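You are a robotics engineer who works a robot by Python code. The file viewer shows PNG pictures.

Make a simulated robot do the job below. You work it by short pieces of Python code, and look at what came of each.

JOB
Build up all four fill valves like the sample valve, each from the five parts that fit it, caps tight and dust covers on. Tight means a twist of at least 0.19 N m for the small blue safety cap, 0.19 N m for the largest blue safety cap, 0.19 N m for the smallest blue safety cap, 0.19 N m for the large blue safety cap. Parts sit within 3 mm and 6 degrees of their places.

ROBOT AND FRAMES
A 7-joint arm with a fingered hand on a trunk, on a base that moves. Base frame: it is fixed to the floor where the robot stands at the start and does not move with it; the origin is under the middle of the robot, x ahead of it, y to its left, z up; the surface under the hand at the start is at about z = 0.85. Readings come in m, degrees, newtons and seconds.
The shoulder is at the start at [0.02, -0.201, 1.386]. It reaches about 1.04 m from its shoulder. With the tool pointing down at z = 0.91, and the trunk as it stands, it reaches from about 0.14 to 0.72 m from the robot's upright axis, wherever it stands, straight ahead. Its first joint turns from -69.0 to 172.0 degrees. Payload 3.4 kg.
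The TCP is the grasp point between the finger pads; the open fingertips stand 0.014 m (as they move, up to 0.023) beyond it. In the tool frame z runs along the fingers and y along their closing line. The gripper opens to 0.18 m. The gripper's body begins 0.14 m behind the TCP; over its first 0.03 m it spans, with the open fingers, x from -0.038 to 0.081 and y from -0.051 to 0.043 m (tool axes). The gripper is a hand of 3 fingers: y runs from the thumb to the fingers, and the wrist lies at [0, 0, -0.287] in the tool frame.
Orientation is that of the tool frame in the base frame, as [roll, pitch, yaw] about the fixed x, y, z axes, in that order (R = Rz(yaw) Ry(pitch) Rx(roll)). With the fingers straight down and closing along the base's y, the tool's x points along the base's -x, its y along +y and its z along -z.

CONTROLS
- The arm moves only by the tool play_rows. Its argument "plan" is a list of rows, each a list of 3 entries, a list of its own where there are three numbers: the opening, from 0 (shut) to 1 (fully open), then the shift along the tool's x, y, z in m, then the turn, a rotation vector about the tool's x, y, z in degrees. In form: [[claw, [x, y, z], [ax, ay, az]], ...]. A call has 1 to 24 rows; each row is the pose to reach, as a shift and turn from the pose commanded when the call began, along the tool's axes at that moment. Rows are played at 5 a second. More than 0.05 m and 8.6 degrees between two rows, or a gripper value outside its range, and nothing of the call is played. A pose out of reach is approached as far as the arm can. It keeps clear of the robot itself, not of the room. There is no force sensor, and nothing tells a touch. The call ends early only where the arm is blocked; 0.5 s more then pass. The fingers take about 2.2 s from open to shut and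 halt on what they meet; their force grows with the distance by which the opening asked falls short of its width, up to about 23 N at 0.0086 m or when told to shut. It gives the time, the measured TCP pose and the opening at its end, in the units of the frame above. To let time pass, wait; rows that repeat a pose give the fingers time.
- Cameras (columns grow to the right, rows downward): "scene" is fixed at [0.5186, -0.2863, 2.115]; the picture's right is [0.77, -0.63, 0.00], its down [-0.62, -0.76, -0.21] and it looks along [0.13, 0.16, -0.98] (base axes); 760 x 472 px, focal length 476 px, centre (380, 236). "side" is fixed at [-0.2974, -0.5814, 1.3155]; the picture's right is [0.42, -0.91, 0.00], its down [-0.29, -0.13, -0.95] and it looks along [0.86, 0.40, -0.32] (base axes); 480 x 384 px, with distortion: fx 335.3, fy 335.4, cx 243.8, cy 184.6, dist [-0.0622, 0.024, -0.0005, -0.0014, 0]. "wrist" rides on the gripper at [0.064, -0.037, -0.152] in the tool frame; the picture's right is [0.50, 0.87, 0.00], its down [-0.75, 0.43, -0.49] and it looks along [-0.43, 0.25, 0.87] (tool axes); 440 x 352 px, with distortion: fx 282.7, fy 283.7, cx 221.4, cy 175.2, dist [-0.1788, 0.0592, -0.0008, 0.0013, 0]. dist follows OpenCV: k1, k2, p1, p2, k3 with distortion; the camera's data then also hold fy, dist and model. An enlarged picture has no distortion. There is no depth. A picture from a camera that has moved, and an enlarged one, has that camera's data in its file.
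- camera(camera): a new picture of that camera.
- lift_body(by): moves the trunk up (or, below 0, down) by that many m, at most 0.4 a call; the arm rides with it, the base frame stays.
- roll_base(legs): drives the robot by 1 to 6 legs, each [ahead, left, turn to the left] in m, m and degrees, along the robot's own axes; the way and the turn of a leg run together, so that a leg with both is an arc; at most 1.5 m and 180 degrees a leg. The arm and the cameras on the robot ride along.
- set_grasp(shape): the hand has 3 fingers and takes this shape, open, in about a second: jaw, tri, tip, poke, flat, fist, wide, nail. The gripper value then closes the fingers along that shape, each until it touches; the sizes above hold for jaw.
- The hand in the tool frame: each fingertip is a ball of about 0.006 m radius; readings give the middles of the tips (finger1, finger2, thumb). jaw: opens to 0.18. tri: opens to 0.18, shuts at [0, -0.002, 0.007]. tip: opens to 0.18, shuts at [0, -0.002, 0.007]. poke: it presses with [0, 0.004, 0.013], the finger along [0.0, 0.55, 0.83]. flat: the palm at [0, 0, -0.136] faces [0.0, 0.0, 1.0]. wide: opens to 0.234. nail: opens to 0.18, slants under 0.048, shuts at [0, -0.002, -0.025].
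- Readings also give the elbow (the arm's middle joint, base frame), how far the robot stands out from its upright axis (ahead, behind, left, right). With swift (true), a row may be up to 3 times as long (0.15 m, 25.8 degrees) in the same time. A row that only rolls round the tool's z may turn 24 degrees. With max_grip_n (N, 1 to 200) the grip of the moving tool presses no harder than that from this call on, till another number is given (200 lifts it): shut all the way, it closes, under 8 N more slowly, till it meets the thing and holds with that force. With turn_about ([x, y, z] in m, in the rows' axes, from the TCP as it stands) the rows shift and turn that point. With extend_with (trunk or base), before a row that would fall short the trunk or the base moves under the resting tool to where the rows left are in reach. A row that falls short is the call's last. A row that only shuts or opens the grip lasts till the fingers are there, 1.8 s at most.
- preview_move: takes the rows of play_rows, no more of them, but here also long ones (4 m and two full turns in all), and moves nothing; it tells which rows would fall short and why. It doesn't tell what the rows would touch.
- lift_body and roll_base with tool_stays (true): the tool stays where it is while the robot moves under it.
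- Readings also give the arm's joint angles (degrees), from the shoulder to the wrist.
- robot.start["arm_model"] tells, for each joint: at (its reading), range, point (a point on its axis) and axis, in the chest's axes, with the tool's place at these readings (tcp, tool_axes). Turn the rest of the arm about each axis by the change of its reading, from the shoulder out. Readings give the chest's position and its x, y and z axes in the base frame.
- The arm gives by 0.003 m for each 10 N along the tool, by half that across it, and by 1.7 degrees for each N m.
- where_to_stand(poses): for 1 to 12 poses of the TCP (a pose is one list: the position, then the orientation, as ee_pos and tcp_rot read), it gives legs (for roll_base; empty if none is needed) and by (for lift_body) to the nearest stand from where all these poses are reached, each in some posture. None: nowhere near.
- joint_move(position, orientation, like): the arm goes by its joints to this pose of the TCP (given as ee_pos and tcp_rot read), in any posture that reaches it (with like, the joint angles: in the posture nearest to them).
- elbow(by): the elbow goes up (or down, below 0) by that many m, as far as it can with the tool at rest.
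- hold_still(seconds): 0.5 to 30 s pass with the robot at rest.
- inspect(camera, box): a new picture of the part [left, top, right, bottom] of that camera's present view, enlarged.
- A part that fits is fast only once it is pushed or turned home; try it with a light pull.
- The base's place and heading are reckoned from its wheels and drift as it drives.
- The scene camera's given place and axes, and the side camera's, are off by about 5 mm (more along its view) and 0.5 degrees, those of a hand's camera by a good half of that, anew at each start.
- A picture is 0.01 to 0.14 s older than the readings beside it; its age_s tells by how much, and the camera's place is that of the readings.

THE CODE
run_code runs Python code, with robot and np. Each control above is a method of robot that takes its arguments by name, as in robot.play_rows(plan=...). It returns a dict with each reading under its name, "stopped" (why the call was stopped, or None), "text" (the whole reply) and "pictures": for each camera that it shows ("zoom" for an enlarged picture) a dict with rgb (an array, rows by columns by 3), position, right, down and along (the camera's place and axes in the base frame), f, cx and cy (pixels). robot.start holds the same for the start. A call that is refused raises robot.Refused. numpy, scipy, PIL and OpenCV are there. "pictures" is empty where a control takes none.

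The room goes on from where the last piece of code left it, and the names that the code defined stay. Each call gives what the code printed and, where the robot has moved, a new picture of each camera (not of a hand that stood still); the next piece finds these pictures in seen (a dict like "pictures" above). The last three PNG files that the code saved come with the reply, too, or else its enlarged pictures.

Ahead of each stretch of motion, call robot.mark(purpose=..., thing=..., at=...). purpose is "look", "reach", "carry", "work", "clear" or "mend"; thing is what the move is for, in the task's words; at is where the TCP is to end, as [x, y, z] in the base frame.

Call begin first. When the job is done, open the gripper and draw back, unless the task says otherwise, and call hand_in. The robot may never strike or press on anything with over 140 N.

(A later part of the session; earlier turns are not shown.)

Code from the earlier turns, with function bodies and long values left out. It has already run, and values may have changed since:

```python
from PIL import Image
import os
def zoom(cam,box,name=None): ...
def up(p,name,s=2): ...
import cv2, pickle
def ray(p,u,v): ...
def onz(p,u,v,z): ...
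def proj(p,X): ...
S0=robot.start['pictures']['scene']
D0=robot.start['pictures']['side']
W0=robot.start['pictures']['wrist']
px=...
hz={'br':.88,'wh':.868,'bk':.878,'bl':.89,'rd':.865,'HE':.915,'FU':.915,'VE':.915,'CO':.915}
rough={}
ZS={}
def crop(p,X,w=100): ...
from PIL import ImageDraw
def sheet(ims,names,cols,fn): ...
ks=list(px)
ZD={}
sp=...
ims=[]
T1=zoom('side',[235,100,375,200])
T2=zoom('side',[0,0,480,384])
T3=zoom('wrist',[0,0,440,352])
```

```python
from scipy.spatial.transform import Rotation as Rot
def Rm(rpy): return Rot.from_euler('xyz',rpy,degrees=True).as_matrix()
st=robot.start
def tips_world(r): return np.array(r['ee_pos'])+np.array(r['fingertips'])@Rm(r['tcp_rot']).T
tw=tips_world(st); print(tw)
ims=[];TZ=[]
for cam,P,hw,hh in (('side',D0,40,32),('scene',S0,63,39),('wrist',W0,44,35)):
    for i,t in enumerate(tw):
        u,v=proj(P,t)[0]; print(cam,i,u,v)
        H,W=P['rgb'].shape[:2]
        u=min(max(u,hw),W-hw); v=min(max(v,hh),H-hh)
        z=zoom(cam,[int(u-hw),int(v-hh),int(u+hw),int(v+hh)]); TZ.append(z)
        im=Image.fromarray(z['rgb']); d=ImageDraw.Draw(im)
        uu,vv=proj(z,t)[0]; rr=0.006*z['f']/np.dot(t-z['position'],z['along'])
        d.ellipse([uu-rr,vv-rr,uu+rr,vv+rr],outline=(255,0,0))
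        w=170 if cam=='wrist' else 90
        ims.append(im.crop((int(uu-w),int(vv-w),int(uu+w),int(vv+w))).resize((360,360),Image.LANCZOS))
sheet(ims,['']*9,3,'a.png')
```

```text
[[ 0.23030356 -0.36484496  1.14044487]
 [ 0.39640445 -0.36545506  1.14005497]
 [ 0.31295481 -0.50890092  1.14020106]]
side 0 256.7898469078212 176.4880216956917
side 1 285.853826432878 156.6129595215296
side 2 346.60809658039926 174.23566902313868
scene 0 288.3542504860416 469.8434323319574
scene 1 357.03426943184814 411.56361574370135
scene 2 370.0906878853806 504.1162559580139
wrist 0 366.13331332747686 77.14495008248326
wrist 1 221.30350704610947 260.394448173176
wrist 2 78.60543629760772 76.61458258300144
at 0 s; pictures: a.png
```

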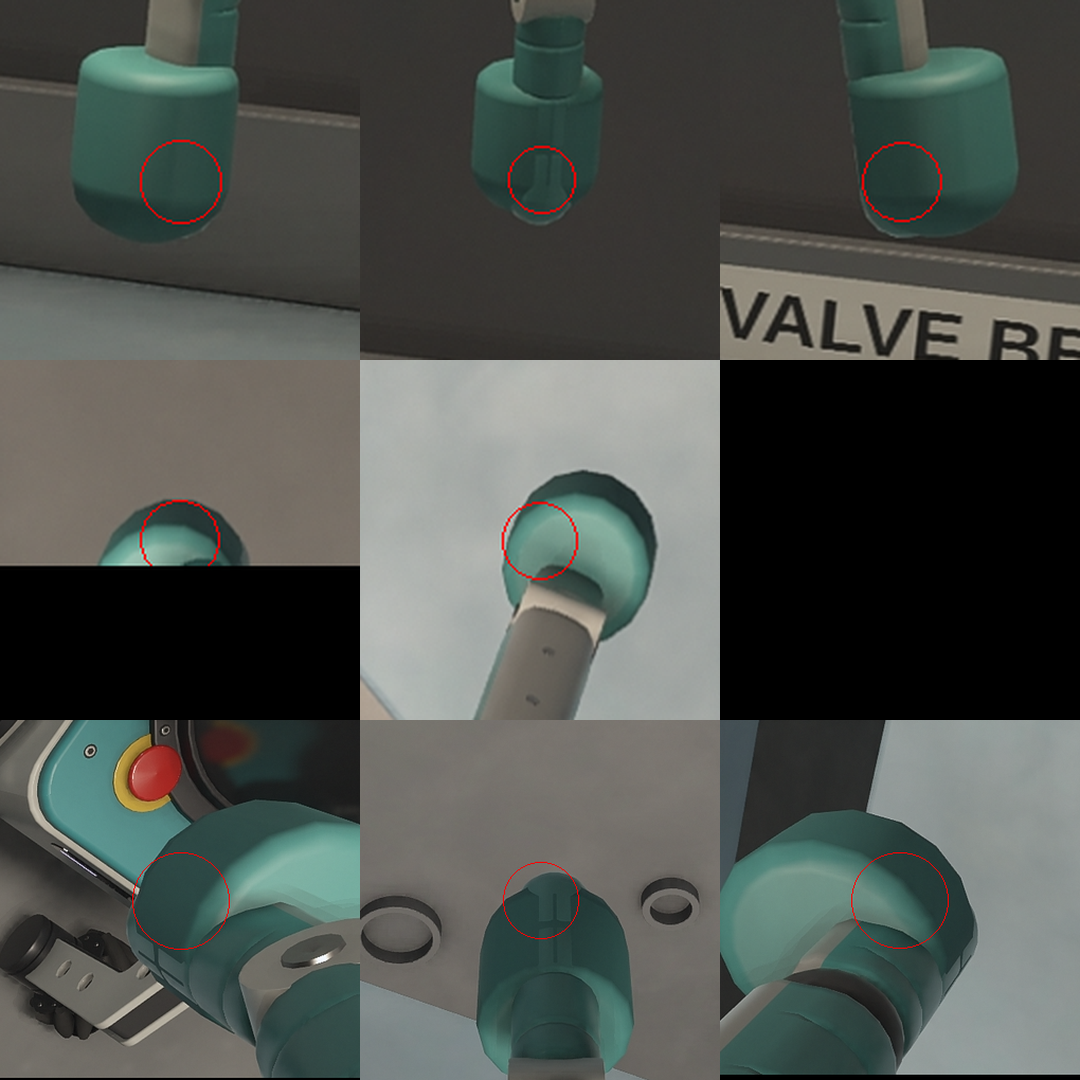

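```python
src = r'''
import numpy as np, cv2
from scipy import ndimage as ndi
from scipy.optimize import least_squares
from scipy.spatial.transform import Rotation as Rot
from PIL import Image, ImageDraw
from matplotlib.path import Path as MPath
'''
try:
    import matplotlib; print('mpl ok')
except Exception as e: print(e)
from scipy import ndimage as ndi
from scipy.optimize import least_squares
import time
print(os.cpu_count())
def inpoly(poly,pts):
    x,y=pts[...,0],pts[...,1]; ins=np.zeros(x.shape,bool); n=len(poly)
    for i in range(n):
        x1,y1=poly[i]; x2,y2=poly[(i+1)%n]
        if y1==y2: continue
        ins^=((y1>y)!=(y2>y))&(x<(x2-x1)*(y-y1)/(y2-y1)+x1)
    return ins
# profiles (r,z) in mm, z from the part's bottom. s = size index 0..3 ; g = shape params
G0=dict(brRf=14,brRb=10.5,brRi=7.6,brH=28,brT=7,
        whRf=12.5,whRs=7,whRi=4,whH=15,whT=7,
        bkRf=10,bkRs=3.6,bkH=24,bkT=8,bkC=1.2,
        blR=19.2,blH=35,blRn=8.8,blHn=9,blC=1.2,
        rdR=14,rdH=13,rdC=1.3,
        boR=14.2,boRi=11,boH=30)
def profile(t,s,g):
    d=2.0*s
    if t=='br':
        Rf,Rb,Ri,H,T=g['brRf']+d,g['brRb']+d,g['brRi']+d,g['brH'],g['brT']
        P=[(0,0),(Rb-.8,0),(Rb,.8),(Rb,H-T),(Rf,H-T),(Rf,H),(Ri+1,H),(Ri,H-1),(Ri,2),(0,2)]
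        return P,[1,4,5,6],[(2,3),(4,5)]
    if t=='wh':
        Rf,Rs,Ri,H,T=g['whRf']+d,g['whRs']+d,g['whRi']+d,g['whH'],g['whT']
        P=[(Ri,0),(Rs-.6,0),(Rs,.6),(Rs,H-T),(Rf,H-T),(Rf,H),(Ri+.8,H),(Ri,H-.8)]
        return P,[1,4,5,7],[(2,3),(4,5)]
    if t=='bk':
        Rf,Rs,H,T,C=g['bkRf']+d,g['bkRs']+d,g['bkH'],g['bkT'],g['bkC']
        P=[(0,0),(Rs-.8,0),(Rs,.8),(Rs,H-T),(Rf,H-T),(Rf,H-C),(Rf-C,H),(0,H)]
        return P,[1,4,-5,-6],[(2,3),(4,5)]
    if t=='bl':
        R,H,Rn,Hn,C=g['blR']+d,g['blH'],g['blRn']+d,g['blHn'],g['blC']
        P=[(0,0),(R,0),(R,H-C),(R-C,H),(Rn,H),(Rn,H+Hn-1),(Rn-1,H+Hn),(0,H+Hn)]
        return P,[1,-2,-3,4,-5,-6],[(1,2),(4,5)]
    if t=='rd':
        R,H,C=g['rdR']+d,g['rdH'],g['rdC']
        P=[(0,0),(R,0),(R,H-C),(R-C,H),(0,H)]
        return P,[1,-2,-3],[(1,2)]
    if t=='bo':
        R,Ri,H=g['boR']+d,g['boRi']+d,g['boH']
        P=[(Ri,0),(R,0),(R,H-10),(R,H),(Ri,H)]
        return P,[-3,4],[(2,3)]
def cam_adj(p,c):
    q=dict(p); R=Rot.from_rotvec(np.radians(c[3:6])).as_matrix()
    B=np.array([p['right'],p['down'],p['along']]).T
    u,_,vt=np.linalg.svd(B); B=u@vt
    B2=B@R; q['right'],q['down'],q['along']=B2.T
    q['position']=np.array(p['position'])+B@np.array(c[:3])/1000
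    return q
def pts3(P,smp,pos,Rob=None):
    P=np.array(P,float); i,j,l,th=smp.T; i=i.astype(int); j=j.astype(int)
    rz=P[i]*(1-l[:,None])+P[j]*l[:,None]
    L=np.stack([rz[:,0]*np.cos(th),rz[:,0]*np.sin(th),rz[:,1]],1)/1000
    if Rob is not None: L=L@Rob.T
    return L+pos
def samples(prof,pos,cam,n=60,Rob=None):
    P,circ,lines=prof; P=np.array(P,float)
    C=(np.array(cam['position'])-pos)*1000
    if Rob is not None: C=Rob.T@C
    S=[];only=[]
    for c in circ:
        for th in np.arange(n)*2*np.pi/n: S.append((abs(c),abs(c),0,th)); only.append(c<0)
    a=np.arctan2(C[1],C[0]); D=np.hypot(C[0],C[1])
    for i,j in lines:
        if D>P[i][0]*1.2:
            b=np.arccos(P[i][0]/D)
            for sg in (1,-1):
                for l in np.linspace(.15,.85,max(3,int(abs(P[j][1]-P[i][1])/1.5))): S.append((i,j,l,a+sg*b)); only.append(False)
    S=np.array(S); only=np.array(only)
    L=pts3(P,S,np.zeros(3))*1000
    d=C-L; d/=np.linalg.norm(d,axis=1)[:,None]
    def hits(ts):
        Q=L[:,None]+d[:,None]*ts[None,:,None]
        rz=np.stack([np.hypot(Q[...,0],Q[...,1]),Q[...,2]],-1)
        return inpoly(P,rz).any(1)
    ts=np.r_[np.arange(.25,3,.25),np.arange(3,70,.7)]
    vis=~hits(ts)
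    ts2=-np.arange(.25,2.6,.25)
    vis&=~(only&hits(ts2))
    S=S[vis]
    S2=S.copy(); isc=S[:,0]==S[:,1]; S2[isc,3]+=.01; S2[~isc,2]+=.05
    u=proj(cam,pts3(P,S,pos,Rob)); t=proj(cam,pts3(P,S2,pos,Rob))-u
    t/=np.linalg.norm(t,axis=1)[:,None]+1e-12
    return S,u,np.stack([t[:,1],-t[:,0]],1)
def grads(p,sig=1.0):
    key=('_g',sig)
    if key not in p:
        I=np.sqrt(p['rgb'].astype(np.float32)+8)*12
        p[key]=(np.stack([ndi.gaussian_filter(I[...,c],sig,order=(0,1)) for c in range(3)],-1),np.stack([ndi.gaussian_filter(I[...,c],sig,order=(1,0)) for c in range(3)],-1))
    return p[key]
def gmag(p,U,N,sig=1.0):
    gx,gy=grads(p,sig); out=0
    co=[U[...,1]-.5,U[...,0]-.5]
    for c in range(3):
        out=out+(ndi.map_coordinates(gx[...,c],co,order=1,mode='constant')*N[...,0]+ndi.map_coordinates(gy[...,c],co,order=1,mode='constant')*N[...,1])**2
    return np.sqrt(out/3)
def best_shift(p,u,n,w=25,step=1,sig=1.5):
    sh=np.stack(np.meshgrid(np.arange(-w,w+1,step),np.arange(-w,w+1,step)),-1).reshape(-1,2)
    sc=np.sqrt(gmag(p,u[None]+sh[:,None],n[None],sig)).mean(1)
    return sh[sc.argmax()]
def find_edges(p,u,n,w=3,thr=1.5,sig=1.0):
    ts=np.arange(-w,w+.01,.25)
    m=gmag(p,u[:,None]+n[:,None]*ts[None,:,None],n[:,None],sig)
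    mw=m*np.exp(-.5*(ts/(w*1.0))**2)
    loc=np.zeros_like(m,bool); loc[:,1:-1]=(m[:,1:-1]>=m[:,:-2])&(m[:,1:-1]>m[:,2:])
    k=(mw*loc).argmax(1); ar=np.arange(len(k))
    ok=loc[ar,k]&(m[ar,k]>thr)
    return u+n*ts[k][:,None],ok,m[ar,k]
SETS={'VEN':['brA','whD','bkB','blA','rdA'],'HEL':['brB','whA','bkD','blB','rdD'],'COO':['brD','whB','bkC','blD','rdC'],'FUE':['brC','whC','bkA','blC','rdB']}
SZ={}
for s,(b,l) in enumerate(SETS.items()):
    SZ[b]=s
    for k in l: SZ[k]=s
TY={k:(k[:2] if k[0].islower() else 'bo') for k in SZ}
HT=lambda t,g: profile(t,0,g)[0] and max(z for r,z in profile(t,0,g)[0])/1000
# top centres by hand, read from the sheets
sc_top={'brA':(153,147),'brB':(485,155),'brC':(788,164),'brD':(1125,165),'whA':(157,488),'whB':(490,487),'whC':(802,487),'whD':(1122,486),
'bkA':(161,801),'bkB':(492,798),'bkC':(810,803),'bkD':(1132,811),'blA':(148,121),'blB':(503,159),'blC':(820,171),'blD':(1139,179),
'rdA':(157,469),'rdB':(476,480),'rdC':(789,478),'rdD':(1120,488),'HEL':(130,782),'FUE':(457,796),'VEN':(778,793),'COO':(1096,799)}
sd_top={'brA':(155,138),'brB':(475,122),'brC':(807,113),'brD':(1120,108),'whA':(155,464),'whB':(489,460),'whC':(802,450),'whD':(1123,458),
'bkA':(167,768),'bkB':(486,771),'bkC':(804,766),'bkD':(1113,766),'blA':(159,99),'blB':(486,81),'blC':(813,63),'blD':(1138,70),
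'rdA':(160,460),'rdB':(475,455),'rdC':(791,450),'rdD':(1123,452),'HEL':(151,742),'FUE':(471,731),'VEN':(791,735),'COO':(1106,721)}
OS={};OD={}
for k in ks:
    u,v=proj(ZS[k],rough[k])[0]; a,b=sc_top[k]
    OS[k]=np.array([int(u)-80+(a%320)/2,int(v)-80+(b%320)/2])
    a,b=sd_top[k]; OD[k]=np.array([160+(a%320)/2,112+(b%320)/2])
def tri(rays):
    A=sum(np.eye(3)-np.outer(d,d) for o,d in rays); b=sum((np.eye(3)-np.outer(d,d))@o for o,d in rays)
    X=np.linalg.solve(A,b); return X,[np.linalg.norm(np.cross(X-o,d)) for o,d in rays]
TOP={}
for k in ks:
    X,e=tri([ray(ZS[k],*OS[k]),ray(ZD[k],*OD[k])]); TOP[k]=X; print(k,X.round(4),np.round(e[0]*2000,1))
```

```text
No module named 'matplotlib'
2
brA [0.6229 0.5124 0.8791] 15.1
brB [0.8378 0.2199 0.8798] 14.7
brC [0.3468 0.301  0.8803] 13.1
brD [ 0.6601 -0.0929  0.887 ] 12.1
whA [0.7975 0.3445 0.8661] 15.1
whB [0.9309 0.0361 0.8663] 14.2
whC [0.4761 0.27   0.866 ] 12.6
whD [0.3337 0.0119 0.8661] 10.5
bkA [0.7047 0.5122 0.8764] 15.9
bkB [ 0.8233 -0.1366  0.8768] 12.6
bkC [ 0.8697 -0.2809  0.8772] 12.5
bkD [ 0.625  -0.5452  0.8778] 10.3
blA [0.8001 0.489  0.8968] 15.2
blB [ 0.7418 -0.4146  0.8979] 11.3
blC [ 0.5468 -0.4489  0.8983] 9.7
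blD [ 0.5596 -0.5418  0.898 ] 9.9
rdA [0.5252 0.5709 0.8621] 15.6
rdB [0.704  0.2445 0.8685] 14.0
rdC [0.4124 0.2632 0.8631] 13.1
rdD [ 0.3207 -0.1262  0.863 ] 9.8
HEL [0.3992 0.1557 0.9139] 11.3
FUE [0.4032 0.0575 0.9141] 11.0
VEN [ 0.4072 -0.0401  0.9144] 10.7
COO [ 0.4117 -0.1382  0.9144] 9.6
at 0 s; pictures: none, as the robot has not moved
```

```python
ZW={}
for k in ['blB','blC','blD','bkD','bkC','brD','COO','VEN','rdD','whB','brB','whA','rdB']:
    u,v=proj(W0,TOP[k]-[0,0,.01])[0]
    u=min(max(u,37),440-37); v=min(max(v,29),352-30)
    ZW[k]=zoom('wrist',[int(u-37),int(v-29),int(u+37),int(v+30)])
# first: point bundle for the two fixed cameras, weak priors, level bench
def res0(x):
    cs,cd=x[:6],x[6:12]; X=x[12:].reshape(-1,3); r=[]
    for k,P in zip(ks,X):
        r+=list((proj(cam_adj(ZS[k],cs),P)[0]-OS[k])/.7); r+=list((proj(cam_adj(ZD[k],cd),P)[0]-OD[k])/.7)
    pr=np.array([5,5,7,.5,.5,.5])
    r+=list(cs/pr)+list(cd/pr)
    for t in ('br','wh','bk','bl','rd','bo'):
        z=np.array([P[2] for k,P in zip(ks,X) if TY[k]==t and k not in('brD','rdB')]); r+=list((z-z.mean())/.0002)
    return np.array(r)
s=least_squares(res0,np.r_[np.zeros(12),np.array([TOP[k] for k in ks]).ravel()],x_scale='jac')
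print(s.cost,s.x[:12].round(2))
CAM={'scene':s.x[:6].copy(),'side':s.x[6:12].copy(),'wrist':np.zeros(6)}
for k,P in zip(ks,s.x[12:].reshape(-1,3)): TOP[k]=P; print(k,P.round(4))
def overlay(p,k,pos,g=None,w=80,out=320,obs=None,Rob=None,t=None):
    g=g or G; pr=profile(t or TY[k],SZ[k],g)
    S,u,n=samples(pr,pos,p,Rob=Rob)
    c=u.mean(0).astype(int)
    if w is None: w=int(np.abs(u-c).max()*1.35)+5
    im=Image.fromarray(p['rgb']).crop((c[0]-w,c[1]-w,c[0]+w,c[1]+w)).resize((out,out),Image.BICUBIC); d=ImageDraw.Draw(im)
    for q in (u-c+w)*out/(2*w): d.ellipse([q[0]-.7,q[1]-.7,q[0]+.7,q[1]+.7],fill=(0,255,0))
    return im
G=dict(G0)
POS={k:TOP[k]-[0,0,HT(TY[k],G)] for k in ks}
sheet([overlay(cam_adj(ZD[k],CAM['side']),k,POS[k],w=None,out=250) for k in ks],ks,6,'a.png')
sheet([overlay(ZW[k],k,POS[k],w=100,out=250) for k in ZW],list(ZW),6,'b.png')
```

```text
4.818239816871963 [-0.04  0.1  -0.31  0.1  -0.28 -0.17 -0.03  0.08  0.34  0.04  0.26 -0.1 ]
brA [0.6217 0.5111 0.882 ]
brB [0.8364 0.2193 0.882 ]
brC [0.3462 0.3005 0.8821]
brD [ 0.6591 -0.093   0.8886]
whA [0.7962 0.3438 0.8681]
whB [0.9294 0.0358 0.8681]
whC [0.4752 0.2694 0.8681]
whD [0.333  0.0116 0.868 ]
bkA [0.7035 0.5111 0.8787]
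bkB [ 0.822  -0.1366  0.8787]
bkC [ 0.8684 -0.2806  0.8787]
bkD [ 0.6241 -0.5447  0.8788]
blA [0.7986 0.488  0.8992]
blB [ 0.7407 -0.4142  0.8992]
blC [ 0.5459 -0.4485  0.8993]
blD [ 0.5587 -0.5413  0.8992]
rdA [0.5243 0.5697 0.8647]
rdB [0.7028 0.2439 0.8706]
rdC [0.4117 0.2627 0.8648]
rdD [ 0.32   -0.1263  0.8647]
HEL [0.3985 0.1552 0.9158]
FUE [0.4025 0.0572 0.9158]
VEN [ 0.4065 -0.0403  0.9159]
COO [ 0.4109 -0.1382  0.9159]
at 0 s; pictures: a.png, b.png
```

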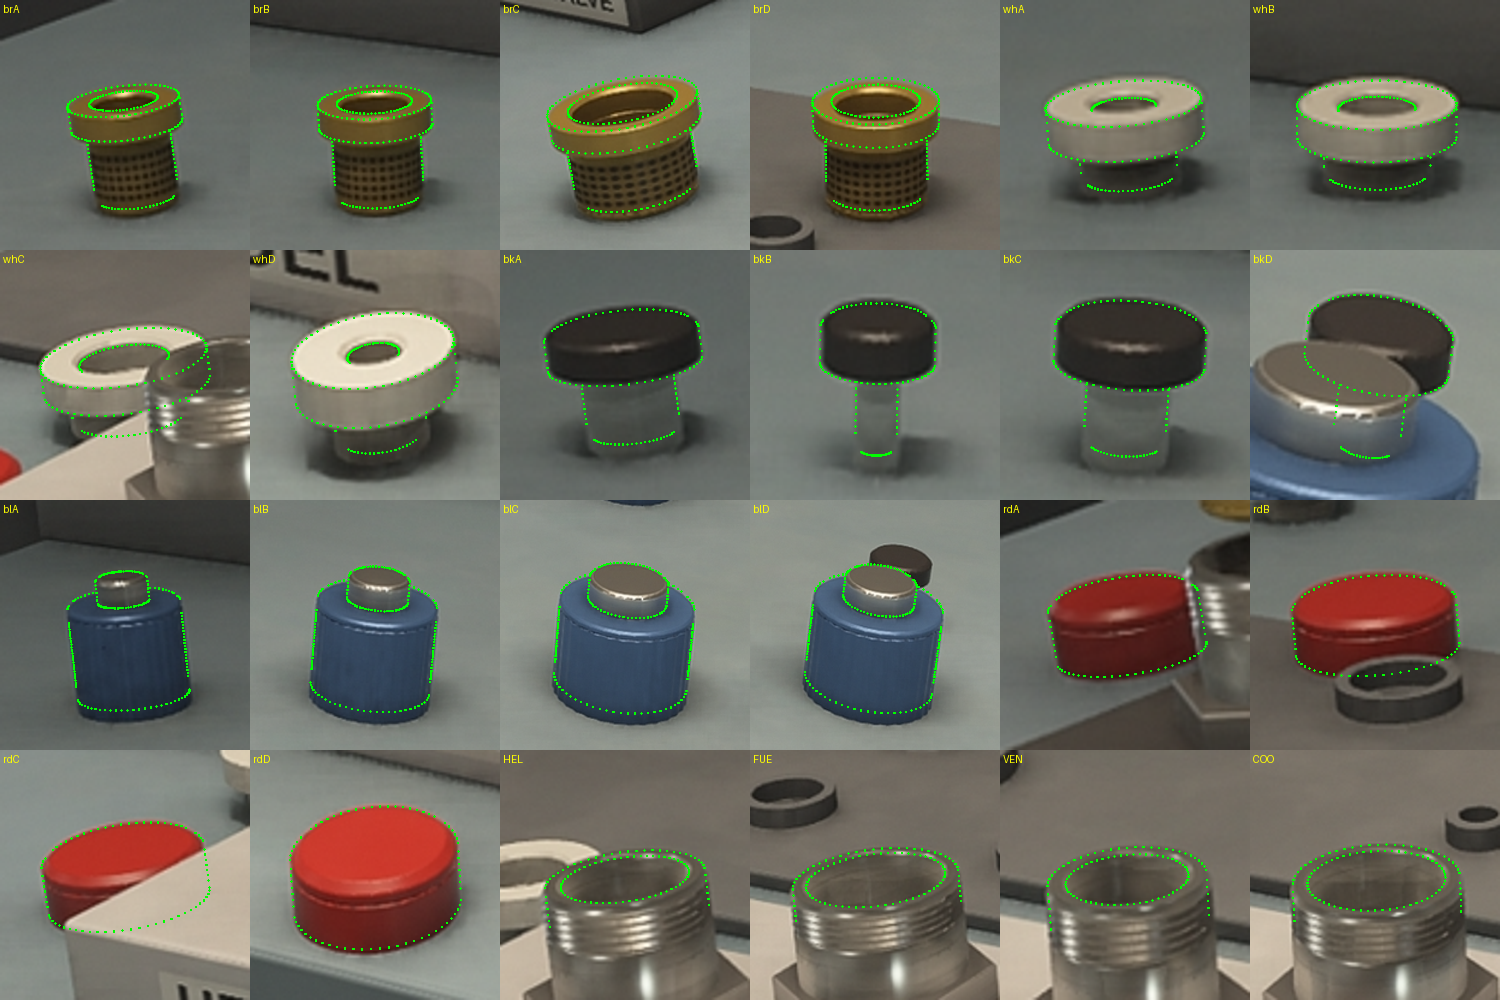

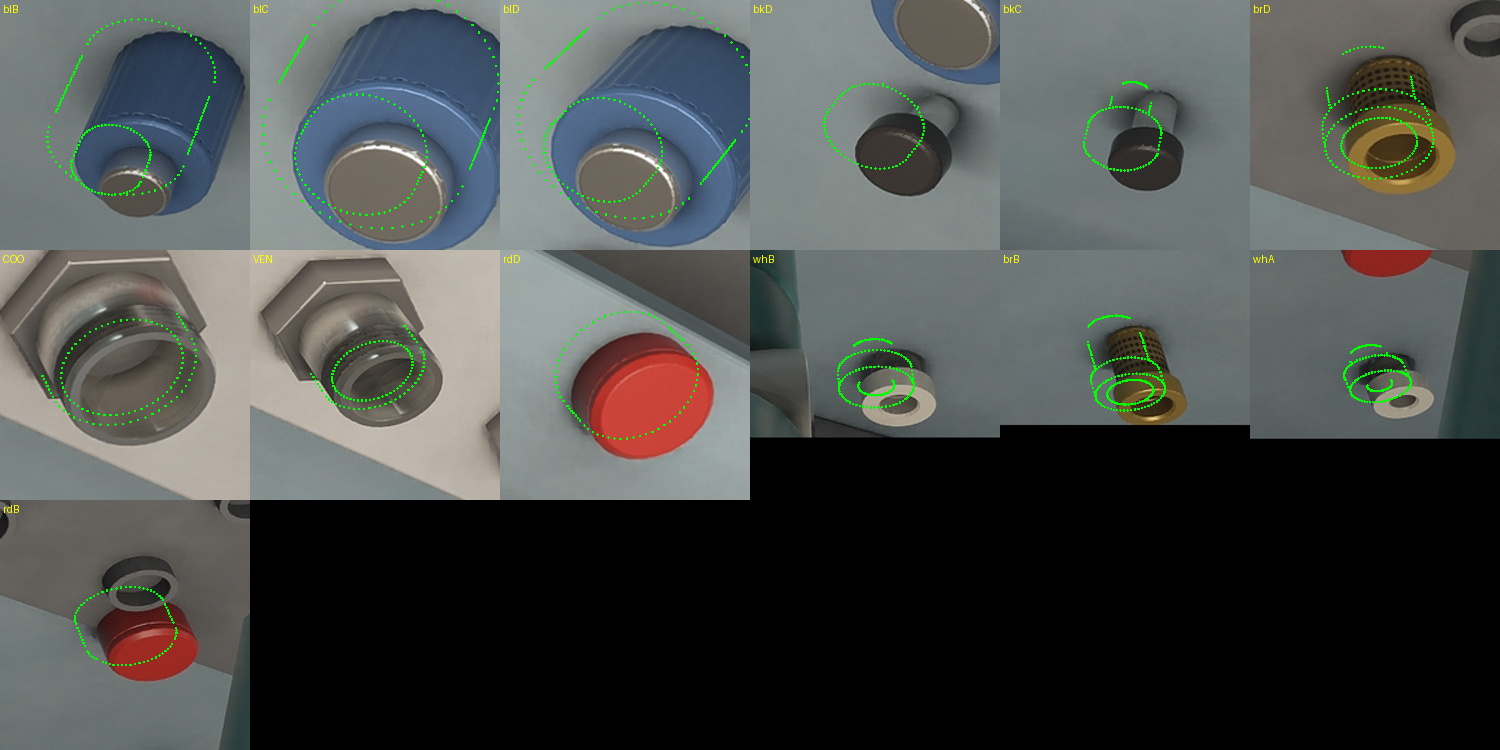

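```python
G.update(brH=30,whH=16,bkH=27,blH=38.5,blHn=9,whRs=7.3,bkRs=3.9)
ZT=0.8518
POS={k:np.r_[TOP[k][:2],ZT+(0.006 if k in('brD','rdB') else 0)] for k in ks}
for k in SETS: POS[k][2]=TOP[k][2]-0.030
# first wrist offset from picture shifts
obsW=[]
for k,p in ZW.items():
    S,u,n=samples(profile(TY[k],SZ[k],G),POS[k],p)
    sh=best_shift(p,u+[18,15],n,w=14)+[18,15]; print(k,sh,end='; ')
    obsW.append((k,proj(p,POS[k]+[0,0,.015])[0]+sh))
f=lambda c: np.r_[np.concatenate([proj(cam_adj(ZW[k],c),POS[k]+[0,0,.015])[0]-o for k,o in obsW]),c/np.array([5,5,5,.5,.5,.5])]
s=least_squares(f,np.zeros(6),loss='soft_l1'); print(s.x,s.fun.round(1)); CAM['wrist']=s.x
VIEWS=[dict(p=ZS[k],cam='scene',k=k) for k in ks]+[dict(p=ZD[k],cam='side',k=k) for k in ks if k not in('whC','rdC','bkD','rdA','HEL','FUE','VEN','COO')]+[dict(p=ZD[k],cam='side',k=k,wt=.3) for k in SETS]+[dict(p=ZW[k],cam='wrist',k=k) for k in ZW]
def measure(v,w,g=None,pos=None):
    p=cam_adj(v['p'],CAM[v['cam']]); k=v['k']
    grads(v['p']); p[('_g',1.0)]=v['p'][('_g',1.0)]
    S,u,n=samples(profile(TY[k],SZ[k],g or G),POS[k] if pos is None else pos,p)
    e,ok,m=find_edges(p,u,n,w)
    v['S'],v['e'],v['n'],v['m']=S[ok],e[ok],n[ok],np.minimum(1,m[ok]/6)
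gk=[k for k in G if k not in('boH',)]
def ba0(w):
    global ZT
    for v in VIEWS: measure(v,w)
    def unpack(x):
        C={c:x[6*i:6*i+6] for i,c in enumerate(('scene','side','wrist'))}
        g=dict(G); g.update(zip(gk,x[18:18+len(gk)])); o=18+len(gk)
        zt,zm,zb=x[o:o+3]/1000; xy=x[o+3:].reshape(-1,2)/1000
        P={k:np.r_[q,zb if TY[k]=='bo' else (zm if k in('brD','rdB') else zt)] for k,q in zip(ks,xy)}
        return C,g,P
    x0=np.r_[CAM['scene'],CAM['side'],CAM['wrist'],[G[k] for k in gk],POS['brA'][2]*1000,POS['brD'][2]*1000,POS['HEL'][2]*1000,np.array([POS[k][:2] for k in ks]).ravel()*1000]
    def res(x):
        C,g,P=unpack(x); r=[]
        for v in VIEWS:
            k=v['k']; u=proj(cam_adj(v['p'],C[v['cam']]),pts3(profile(TY[k],SZ[k],g)[0],v['S'],P[k]))
            r.append(((u-v['e'])*v['n']).sum(1)*v['m']*v.get('wt',1))
        r.append(C['scene']/np.array([5,5,7,.5,.5,.5])); r.append(C['side']/np.array([5,5,7,.5,.5,.5])); r.append(C['wrist']/np.array([3,3,3,.3,.3,.3]))
        r.append((x[18:18+len(gk)]-x0[18:18+len(gk)])/1.0)
        return np.concatenate(r)
    s=least_squares(res,x0,loss='soft_l1',f_scale=.5,x_scale='jac',max_nfev=12)
    C,g,P=unpack(s.x); CAM.update(C); G.update(g); POS.update(P)
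    print('rms',np.sqrt(np.mean(s.fun**2)))
t=time.time()
for w in (4,2.5,2): ba0(w)
print(time.time()-t)
print({k:round(v,2) for k,v in G.items()}); print({k:v.round(2) for k,v in CAM.items()})
for k in ks: print(k,POS[k].round(4))
sheet([overlay(cam_adj(ZD[k],CAM['side']),k,POS[k],w=None,out=250) for k in ks],ks,6,'a.png')
sheet([overlay(cam_adj(ZS[k],CAM['scene']),k,POS[k],w=None,out=250) for k in ks],ks,6,'b.png')
sheet([overlay(cam_adj(ZW[k],CAM['wrist']),k,POS[k],w=None,out=300) for k in ZW],list(ZW),5,'c.png')
```

```text
blB [22 16]; blC [23 21]; blD [25 23]; bkD [24 22]; bkC [18 16]; brD [18 13]; COO [15 17]; VEN [15 14]; rdD [12 16]; whB [18 15]; brB [18 11]; whA [19 13]; rdB [18 12]; [-2.47702574 -3.0830847  -4.21970022  0.38790293 -0.36498249  0.28583494] [-0.4  1.1 -0.5  1.1 -0.3  0.2  0.8 -0.9  1.  -1.3 -0.3  1.4  0.3 -1.1
 -0.3 -0.7  0.5 -0.   0.1 -0.8 -0.1  2.2 -0.4 -0.1 -0.3  0.2 -0.5 -0.6
 -0.8  0.8 -0.7  0.6]
rms 0.8988589375040837
rms 0.5869348663231483
rms 0.45658507985076313
31.311280012130737
{'brRf': np.float64(13.84), 'brRb': np.float64(10.46), 'brRi': np.float64(6.77), 'brH': np.float64(30.33), 'brT': np.float64(7.16), 'whRf': np.float64(12.41), 'whRs': np.float64(8.26), 'whRi': np.float64(4.32), 'whH': np.float64(17.67), 'whT': np.float64(7.53), 'bkRf': np.float64(9.76), 'bkRs': np.float64(3.96), 'bkH': np.float64(28.78), 'bkT': np.float64(8.56), 'bkC': np.float64(1.35), 'blR': np.float64(19.53), 'blH': np.float64(38.63), 'blRn': np.float64(8.81), 'blHn': np.float64(9.91), 'blC': np.float64(1.13), 'rdR': np.float64(13.8), 'rdH': np.float64(14.85), 'rdC': np.float64(2.12), 'boR': np.float64(13.98), 'boRi': np.float64(11.67), 'boH': 30}
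{'scene': array([-2.42, -3.71,  2.22,  0.12, -0.3 , -0.38]), 'side': array([ 0.07, -0.68,  3.98,  0.  ,  0.04, -0.17]), 'wrist': array([-0.94, -1.06, -0.68,  0.34, -0.21,  0.1 ])}
brA [0.6202 0.5161 0.8496]
brB [0.8358 0.2252 0.8496]
brC [0.3454 0.3043 0.8496]
brD [ 0.6597 -0.0878  0.8556]
whA [0.7949 0.349  0.8496]
whB [0.9293 0.0417 0.8496]
whC [0.4743 0.2738 0.8496]
whD [0.3336 0.0155 0.8496]
bkA [0.7017 0.5161 0.8496]
bkB [ 0.823  -0.1308  0.8496]
bkC [ 0.8698 -0.2748  0.8496]
bkD [ 0.6266 -0.5396  0.8496]
blA [0.797  0.4934 0.8496]
blB [ 0.7426 -0.4088  0.8496]
blC [ 0.548  -0.4438  0.8496]
blD [ 0.5612 -0.5365  0.8496]
rdA [0.5224 0.5745 0.8496]
rdB [0.702  0.2492 0.8556]
rdC [0.411  0.2668 0.8496]
rdD [ 0.3211 -0.1224  0.8496]
HEL [0.3981 0.159  0.8855]
FUE [0.4027 0.0611 0.8855]
VEN [ 0.4073 -0.0367  0.8855]
COO [ 0.4118 -0.1345  0.8855]
at 0 s; pictures: a.png, b.png, c.png
```

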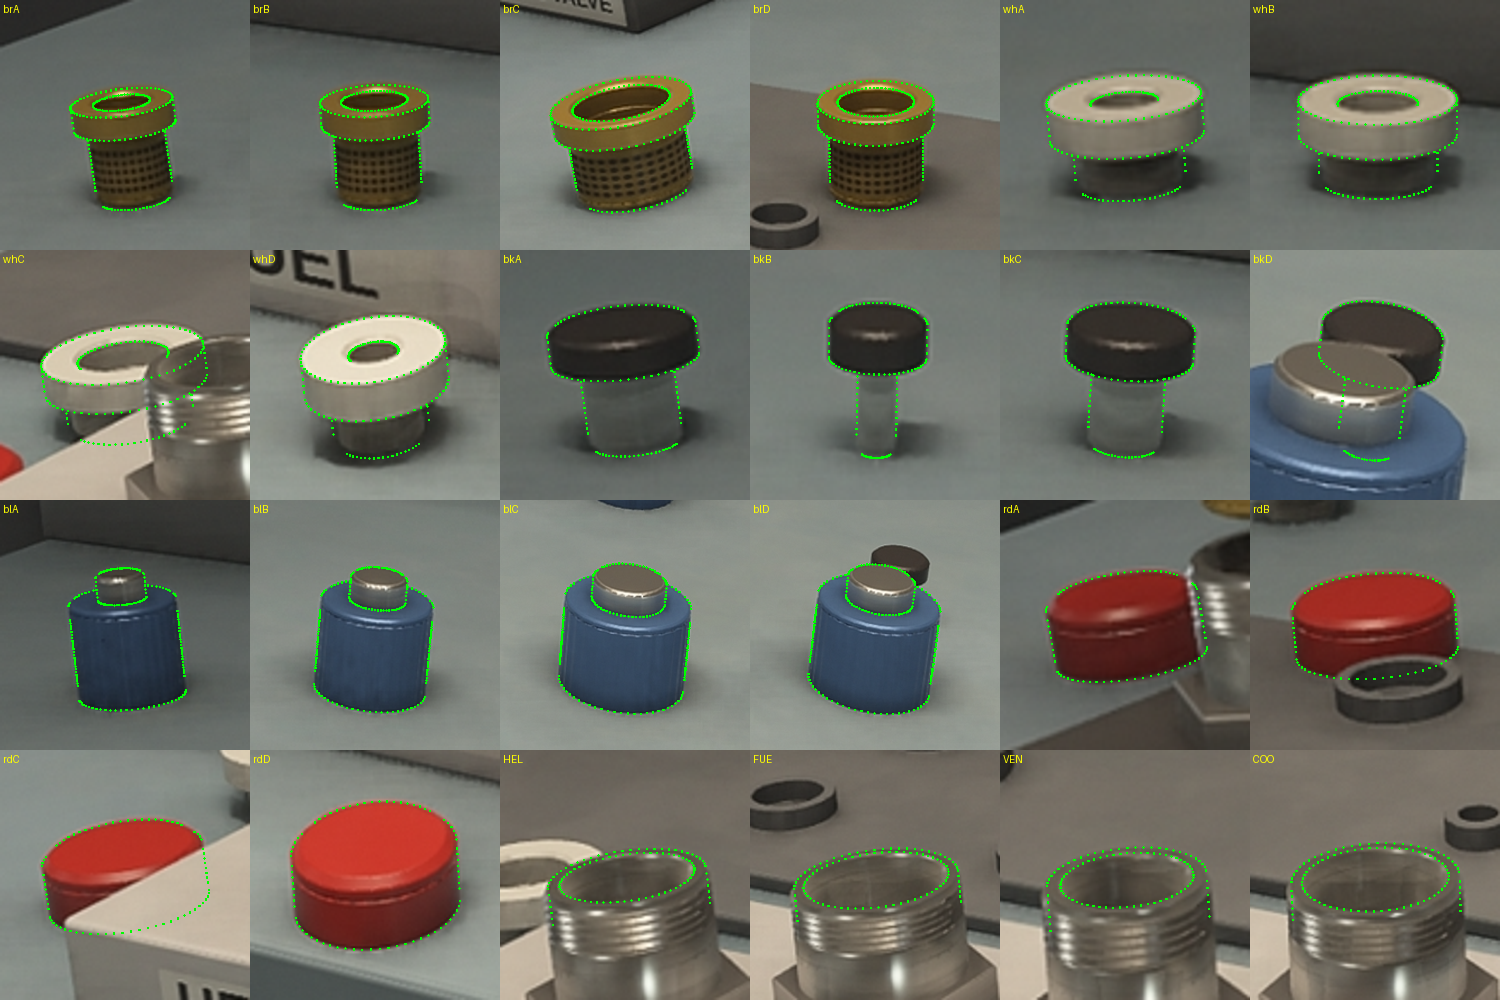

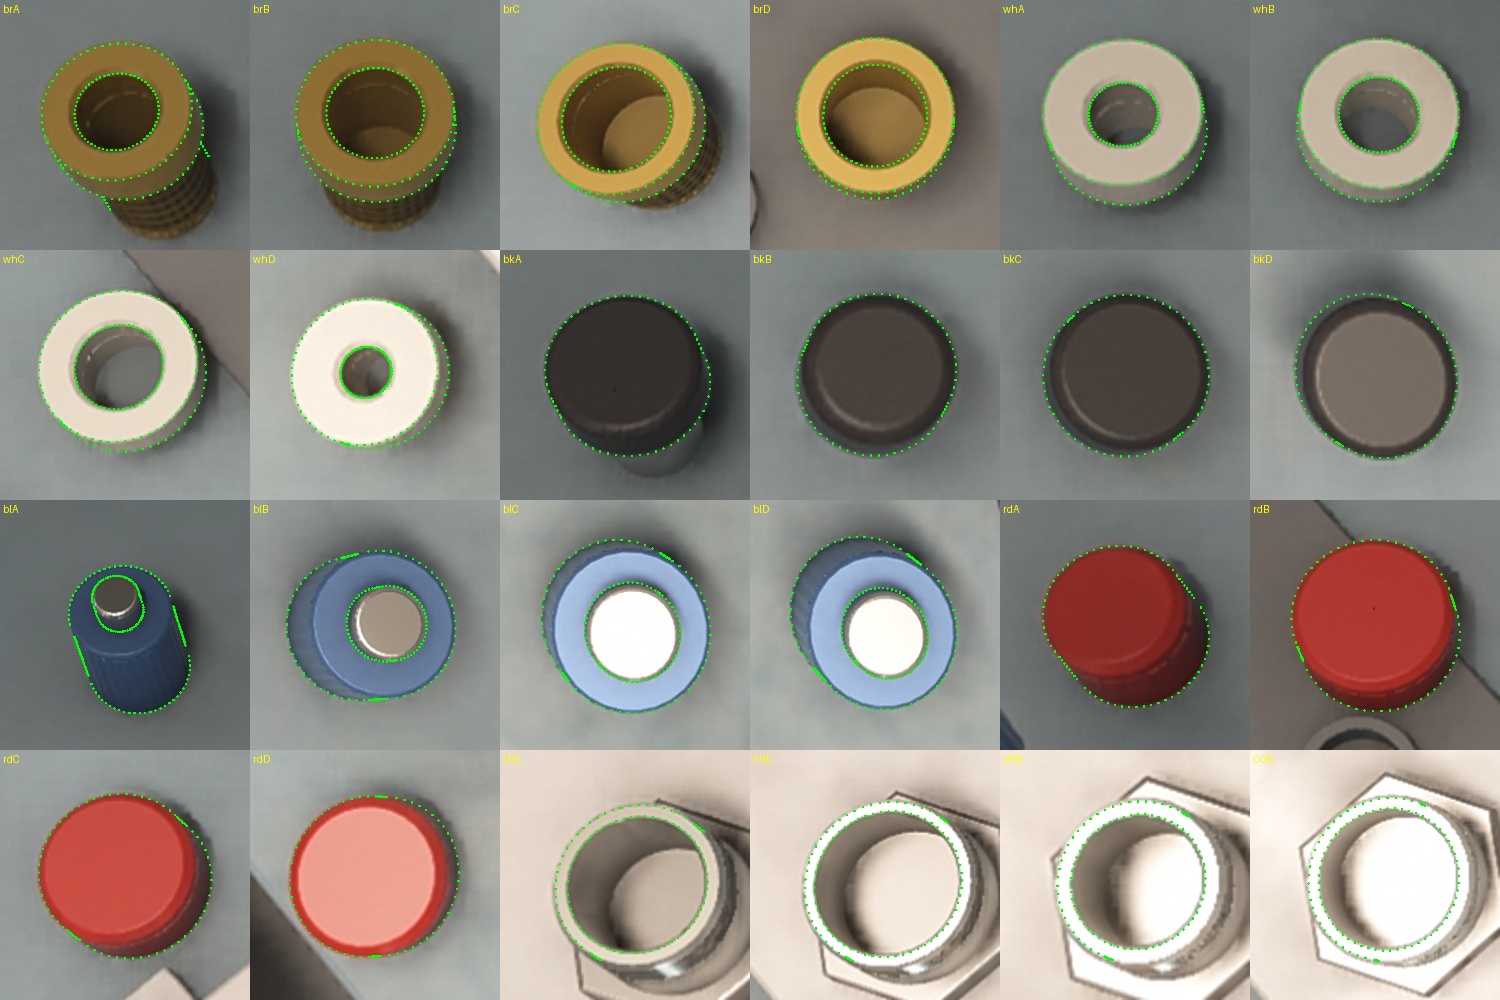

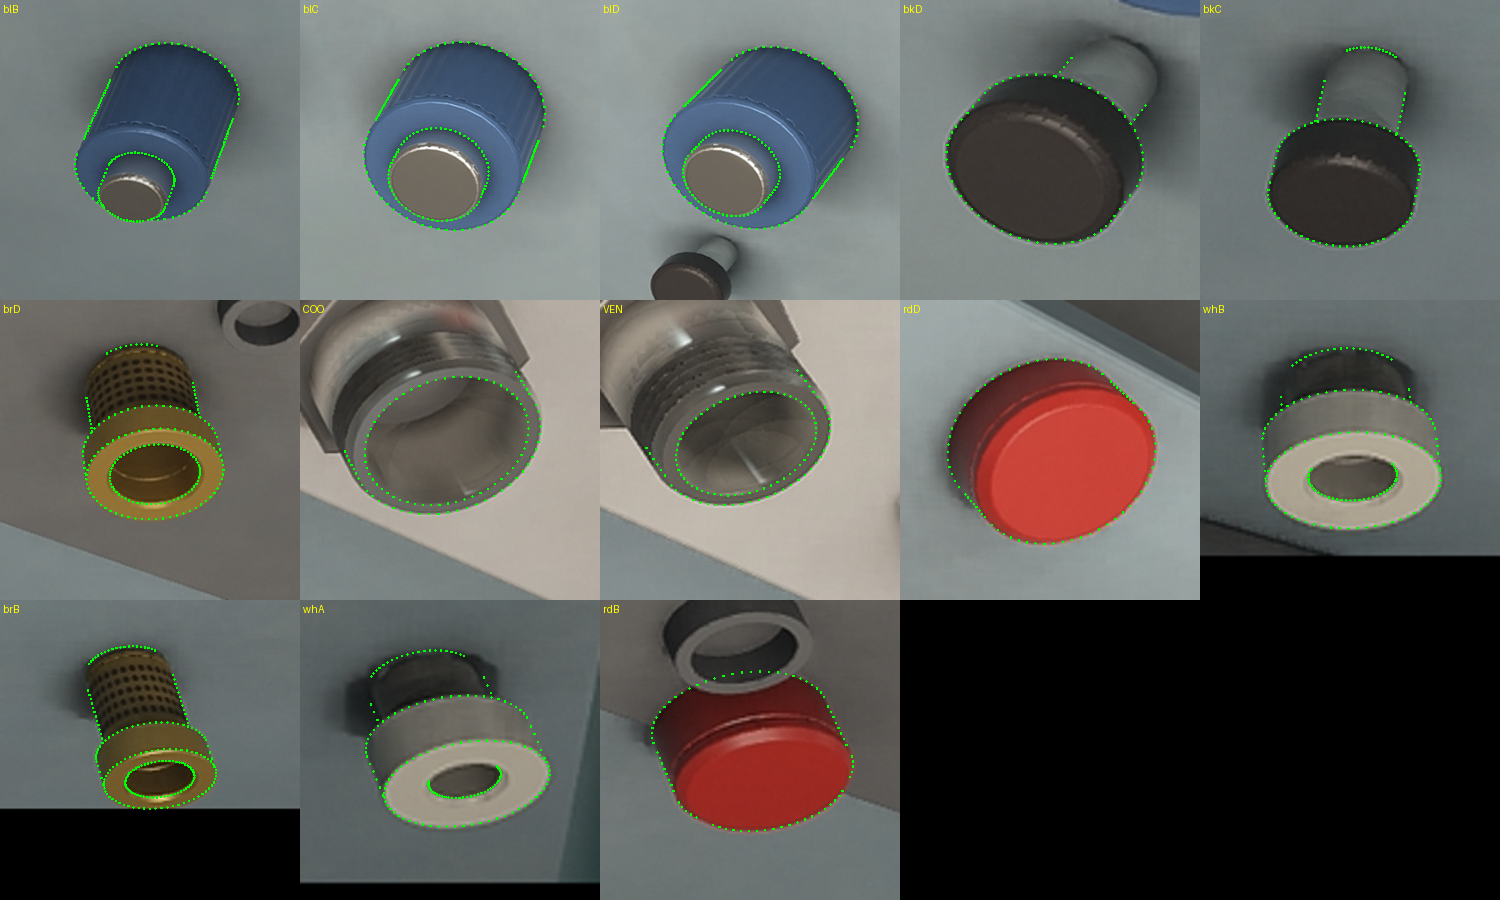

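```python
G.update(whRs=7.0,brRi=7.4)
def pose(k,dz=0.03,yaw=180): return [*map(float,POS[k][:2]),float(POS[k][2]+dz),180,0,yaw]
for yaw in (180,-90,90):
  for grp in (['blA','whB','bkC','bkD','rdA','HEL','COO','whD','rdD','brC'],['blA','bkA','rdA','whA','brB','HEL','VEN','COO','whD','brC'],['whB','bkC','bkD','bkB','HEL','COO','FUE','rdD']):
    r=robot.where_to_stand(poses=[pose(k,0.03,yaw) for k in grp]); print(yaw,grp,r['text'])
# bench outline
Sc=cam_adj(S0,CAM['scene'])
for uv in ((108,134),(295,0),(608,316),(382,470)): print(onz(Sc,*uv,0.85).round(3))
Wc=cam_adj(T3,CAM['wrist']); print(onz(Wc,281/3,55/3,.85))
a=zoom('scene',[0,280,320,472]); up(a,'a.png')
```

```text
180 ['blA', 'whB', 'bkC', 'bkD', 'rdA', 'HEL', 'COO', 'whD', 'rdD', 'brC'] legs: None
by: None
180 ['blA', 'bkA', 'rdA', 'whA', 'brB', 'HEL', 'VEN', 'COO', 'whD', 'brC'] legs: [[0.15, 0.525, 0.0], [0.0, 0.0, 15.0]]
by: 0.0
180 ['whB', 'bkC', 'bkD', 'bkB', 'HEL', 'COO', 'FUE', 'rdD'] legs: [[0.225, -0.225, 0.0], [0.0, 0.0, 60.0]]
by: 0.0
-90 ['blA', 'whB', 'bkC', 'bkD', 'rdA', 'HEL', 'COO', 'whD', 'rdD', 'brC'] legs: None
by: None
-90 ['blA', 'bkA', 'rdA', 'whA', 'brB', 'HEL', 'VEN', 'COO', 'whD', 'brC'] legs: [[0.15, 0.525, 0.0], [0.0, 0.0, 15.0]]
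by: 0.0
-90 ['whB', 'bkC', 'bkD', 'bkB', 'HEL', 'COO', 'FUE', 'rdD'] legs: [[0.225, -0.3, 0.0], [0.0, 0.0, 60.0]]
by: -0.1
90 ['blA', 'whB', 'bkC', 'bkD', 'rdA', 'HEL', 'COO', 'whD', 'rdD', 'brC'] legs: None
by: None
90 ['blA', 'bkA', 'rdA', 'whA', 'brB', 'HEL', 'VEN', 'COO', 'whD', 'brC'] legs: [[0.15, 0.525, 0.0], [0.0, 0.0, 15.0]]
by: 0.0
90 ['whB', 'bkC', 'bkD', 'bkB', 'HEL', 'COO', 'FUE', 'rdD'] legs: [[0.225, -0.225, 0.0], [0.0, 0.0, 60.0]]
by: 0.0
[0.269 0.656 0.85 ]
[0.948 0.672 0.85 ]
[ 1.018 -0.606  0.85 ]
[ 0.323 -0.526  0.85 ]
[ 0.32655057 -0.63929644  0.85      ]
at 0 s; pictures: scene, wrist, side, a.png
```

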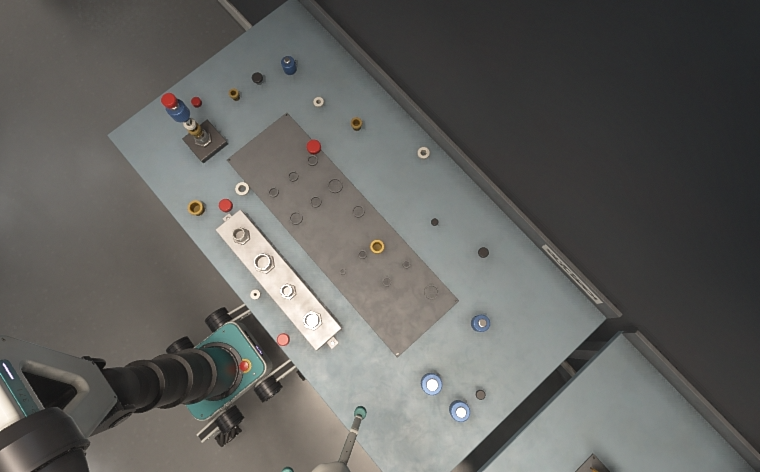

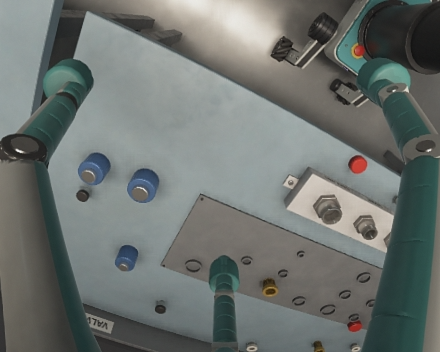

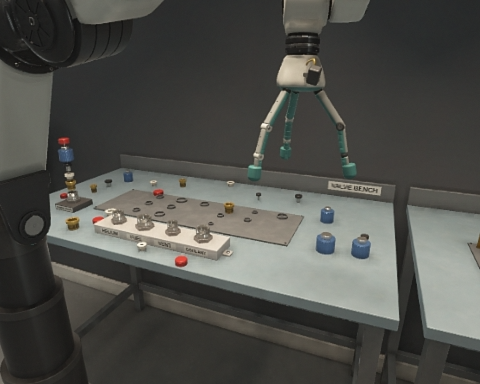

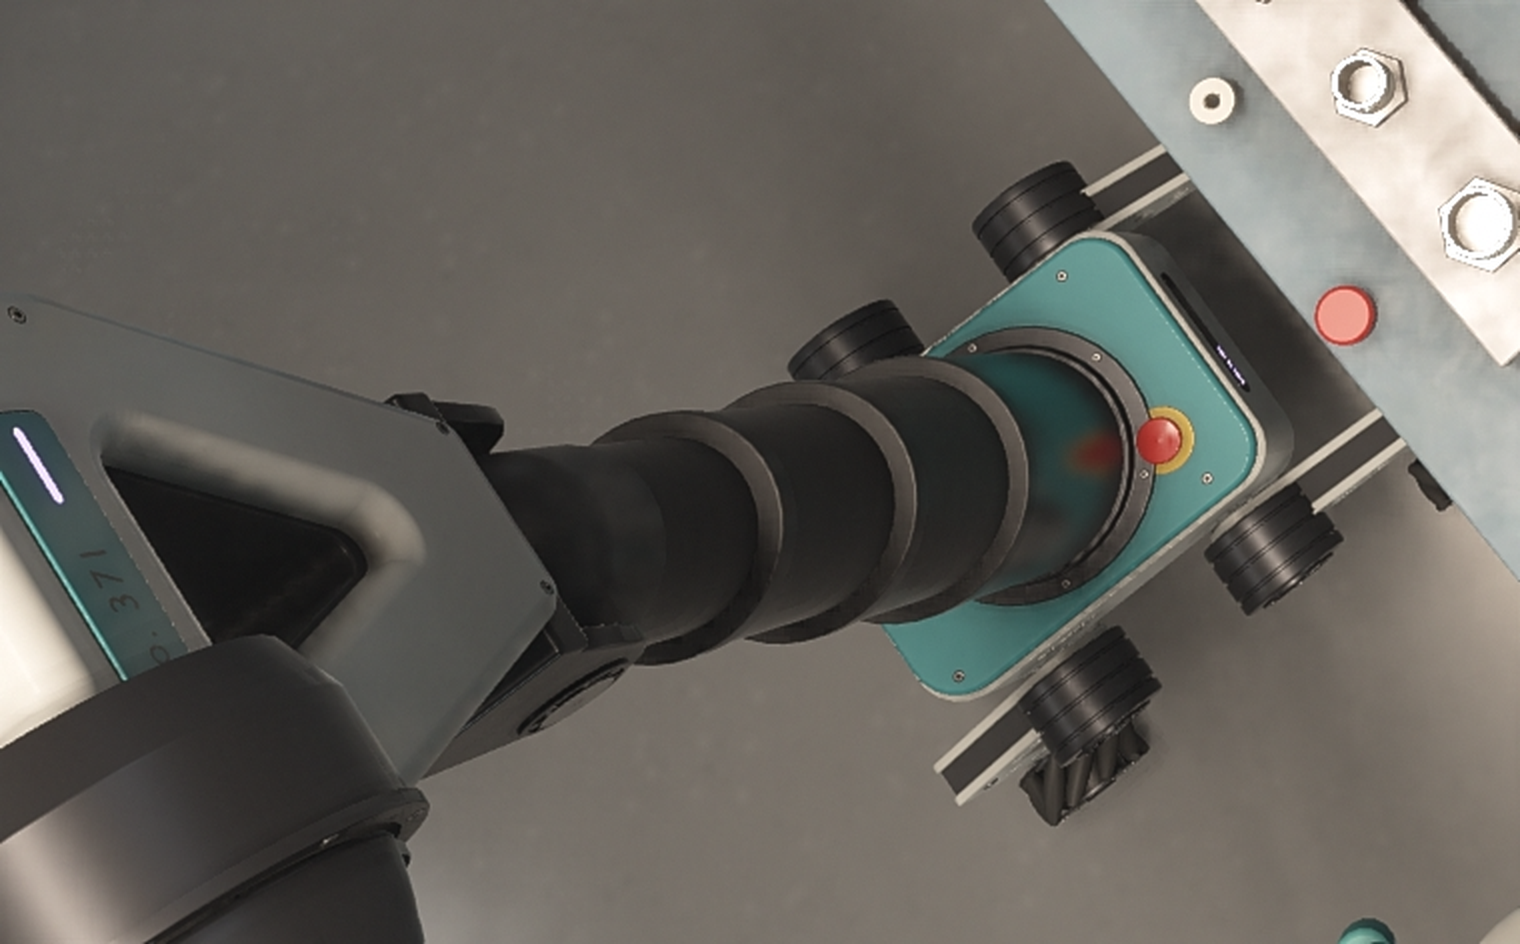

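```python
AM=st['arm_model']; qa=np.array(AM['at']); JP=np.array(AM['point']); JA=np.array(AM['axis']); JA/=np.linalg.norm(JA,axis=1)[:,None]; JR=np.array(AM['range'])
TA=np.array(AM['tool_axes']).T; u_,_,v_=np.linalg.svd(TA); TA=u_@v_
def rod(a,t):
    K=np.array([[0,-a[2],a[1]],[a[2],0,-a[0]],[-a[1],a[0],0]]); return np.eye(3)+np.sin(t)*K+(1-np.cos(t))*K@K
def fk(q):
    R=np.eye(3); t=np.zeros(3); P=[];A=[]
    for i in range(7):
        P.append(R@JP[i]+t); A.append(R@JA[i])
        Ri=rod(JA[i],np.radians(q[i]-qa[i])); t=R@(JP[i]-Ri@JP[i])+t; R=R@Ri
    return R@np.array(AM['tcp'])+t,R@TA,np.array(P),np.array(A)
def ik(p,R,q0,it=60,qn=None):
    q=np.array(q0,float)
    for _ in range(it):
        x,Rc,P,A=fk(q)
        e=np.r_[p-x,Rot.from_matrix(R@Rc.T).as_rotvec()*.3]
        J=np.r_[np.cross(A,x-P).T,A.T*.3]
        if np.abs(e).max()<1e-4 and qn is None: break
        free=np.ones(7)
        for _2 in range(3):
            Jf=J*free; Ji=Jf.T@np.linalg.inv(Jf@Jf.T+1e-4*np.eye(6))
            dq=np.degrees(Ji@e)
            if qn is not None: dq+=(np.eye(7)-Ji@Jf)@((qn-q)*free)*.2
            bad=((q+dq<JR[:,0])|(q+dq>JR[:,1]))&(free>0)
            if not bad.any(): break
            free[bad]=0
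        m=np.abs(dq).max()
        q=np.clip(q+dq*min(1,15/(m+1e-9)),JR[:,0],JR[:,1])
    x,Rc,P,A=fk(q)
    return q,np.linalg.norm(p-x)+.3*np.linalg.norm(Rot.from_matrix(R@Rc.T).as_rotvec()),P
t=time.time()
for z in (0.88,1.0):
  print('z',z)
  for ang in (-120,-90,-60,-30,0,30,60):
    row=''
    for d in (.12,.16,.2,.24,.28,.32,.68,.70,.72,.74):
        p=[0.02+d*np.cos(np.radians(ang)),-0.2+d*np.sin(np.radians(ang)),z,180,0,180+ang]
        r=robot.where_to_stand(poses=[[float(x) for x in p]])
        row+=' %5s'%('ok' if (r['legs']==[] and r['by']==0) else ('%.2f'%r['by'] if r['legs']==[] else '-'))
    print(ang,row)
    if time.time()-t>200: break
print(time.time()-t)
# sample valve
print(tri([ray(cam_adj(S0,CAM['scene']),169,100),ray(cam_adj(D0,CAM['side']),64.5,140)]))
```

```text
z 0.88
-120      -    ok    ok    ok    ok    ok     -     -     -     -
-90      -    ok    ok    ok    ok    ok     -     -     -     -
-60      -    ok    ok    ok    ok    ok     -     -     -     -
-30      -    ok    ok    ok    ok    ok     -     -     -     -
0      -    ok    ok    ok    ok    ok     -     -     -     -
30      -    ok    ok    ok    ok    ok     -     -     -     -
60      -    ok    ok     -    ok    ok     -     -     -     -
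z 1.0
-120      -     -     -    ok    ok    ok     -     -     -     -
-90      -     -     -    ok    ok    ok     -     -     -     -
-60      -     -     -    ok    ok    ok     -     -     -     -
-30      -     -     -    ok    ok    ok     -     -     -     -
0      -     -     -    ok    ok    ok     -     -     -     -
30      -     -     -    ok    ok    ok     -     -     -     -
60      -     -     -    ok    ok    ok     -     -     -     -
30.90289878845215
(array([0.47536889, 0.4542927 , 1.09807356]), [np.float64(0.0007636225367794547), np.float64(0.0007636225367793808)])
at 0 s; pictures: scene, wrist, side
```

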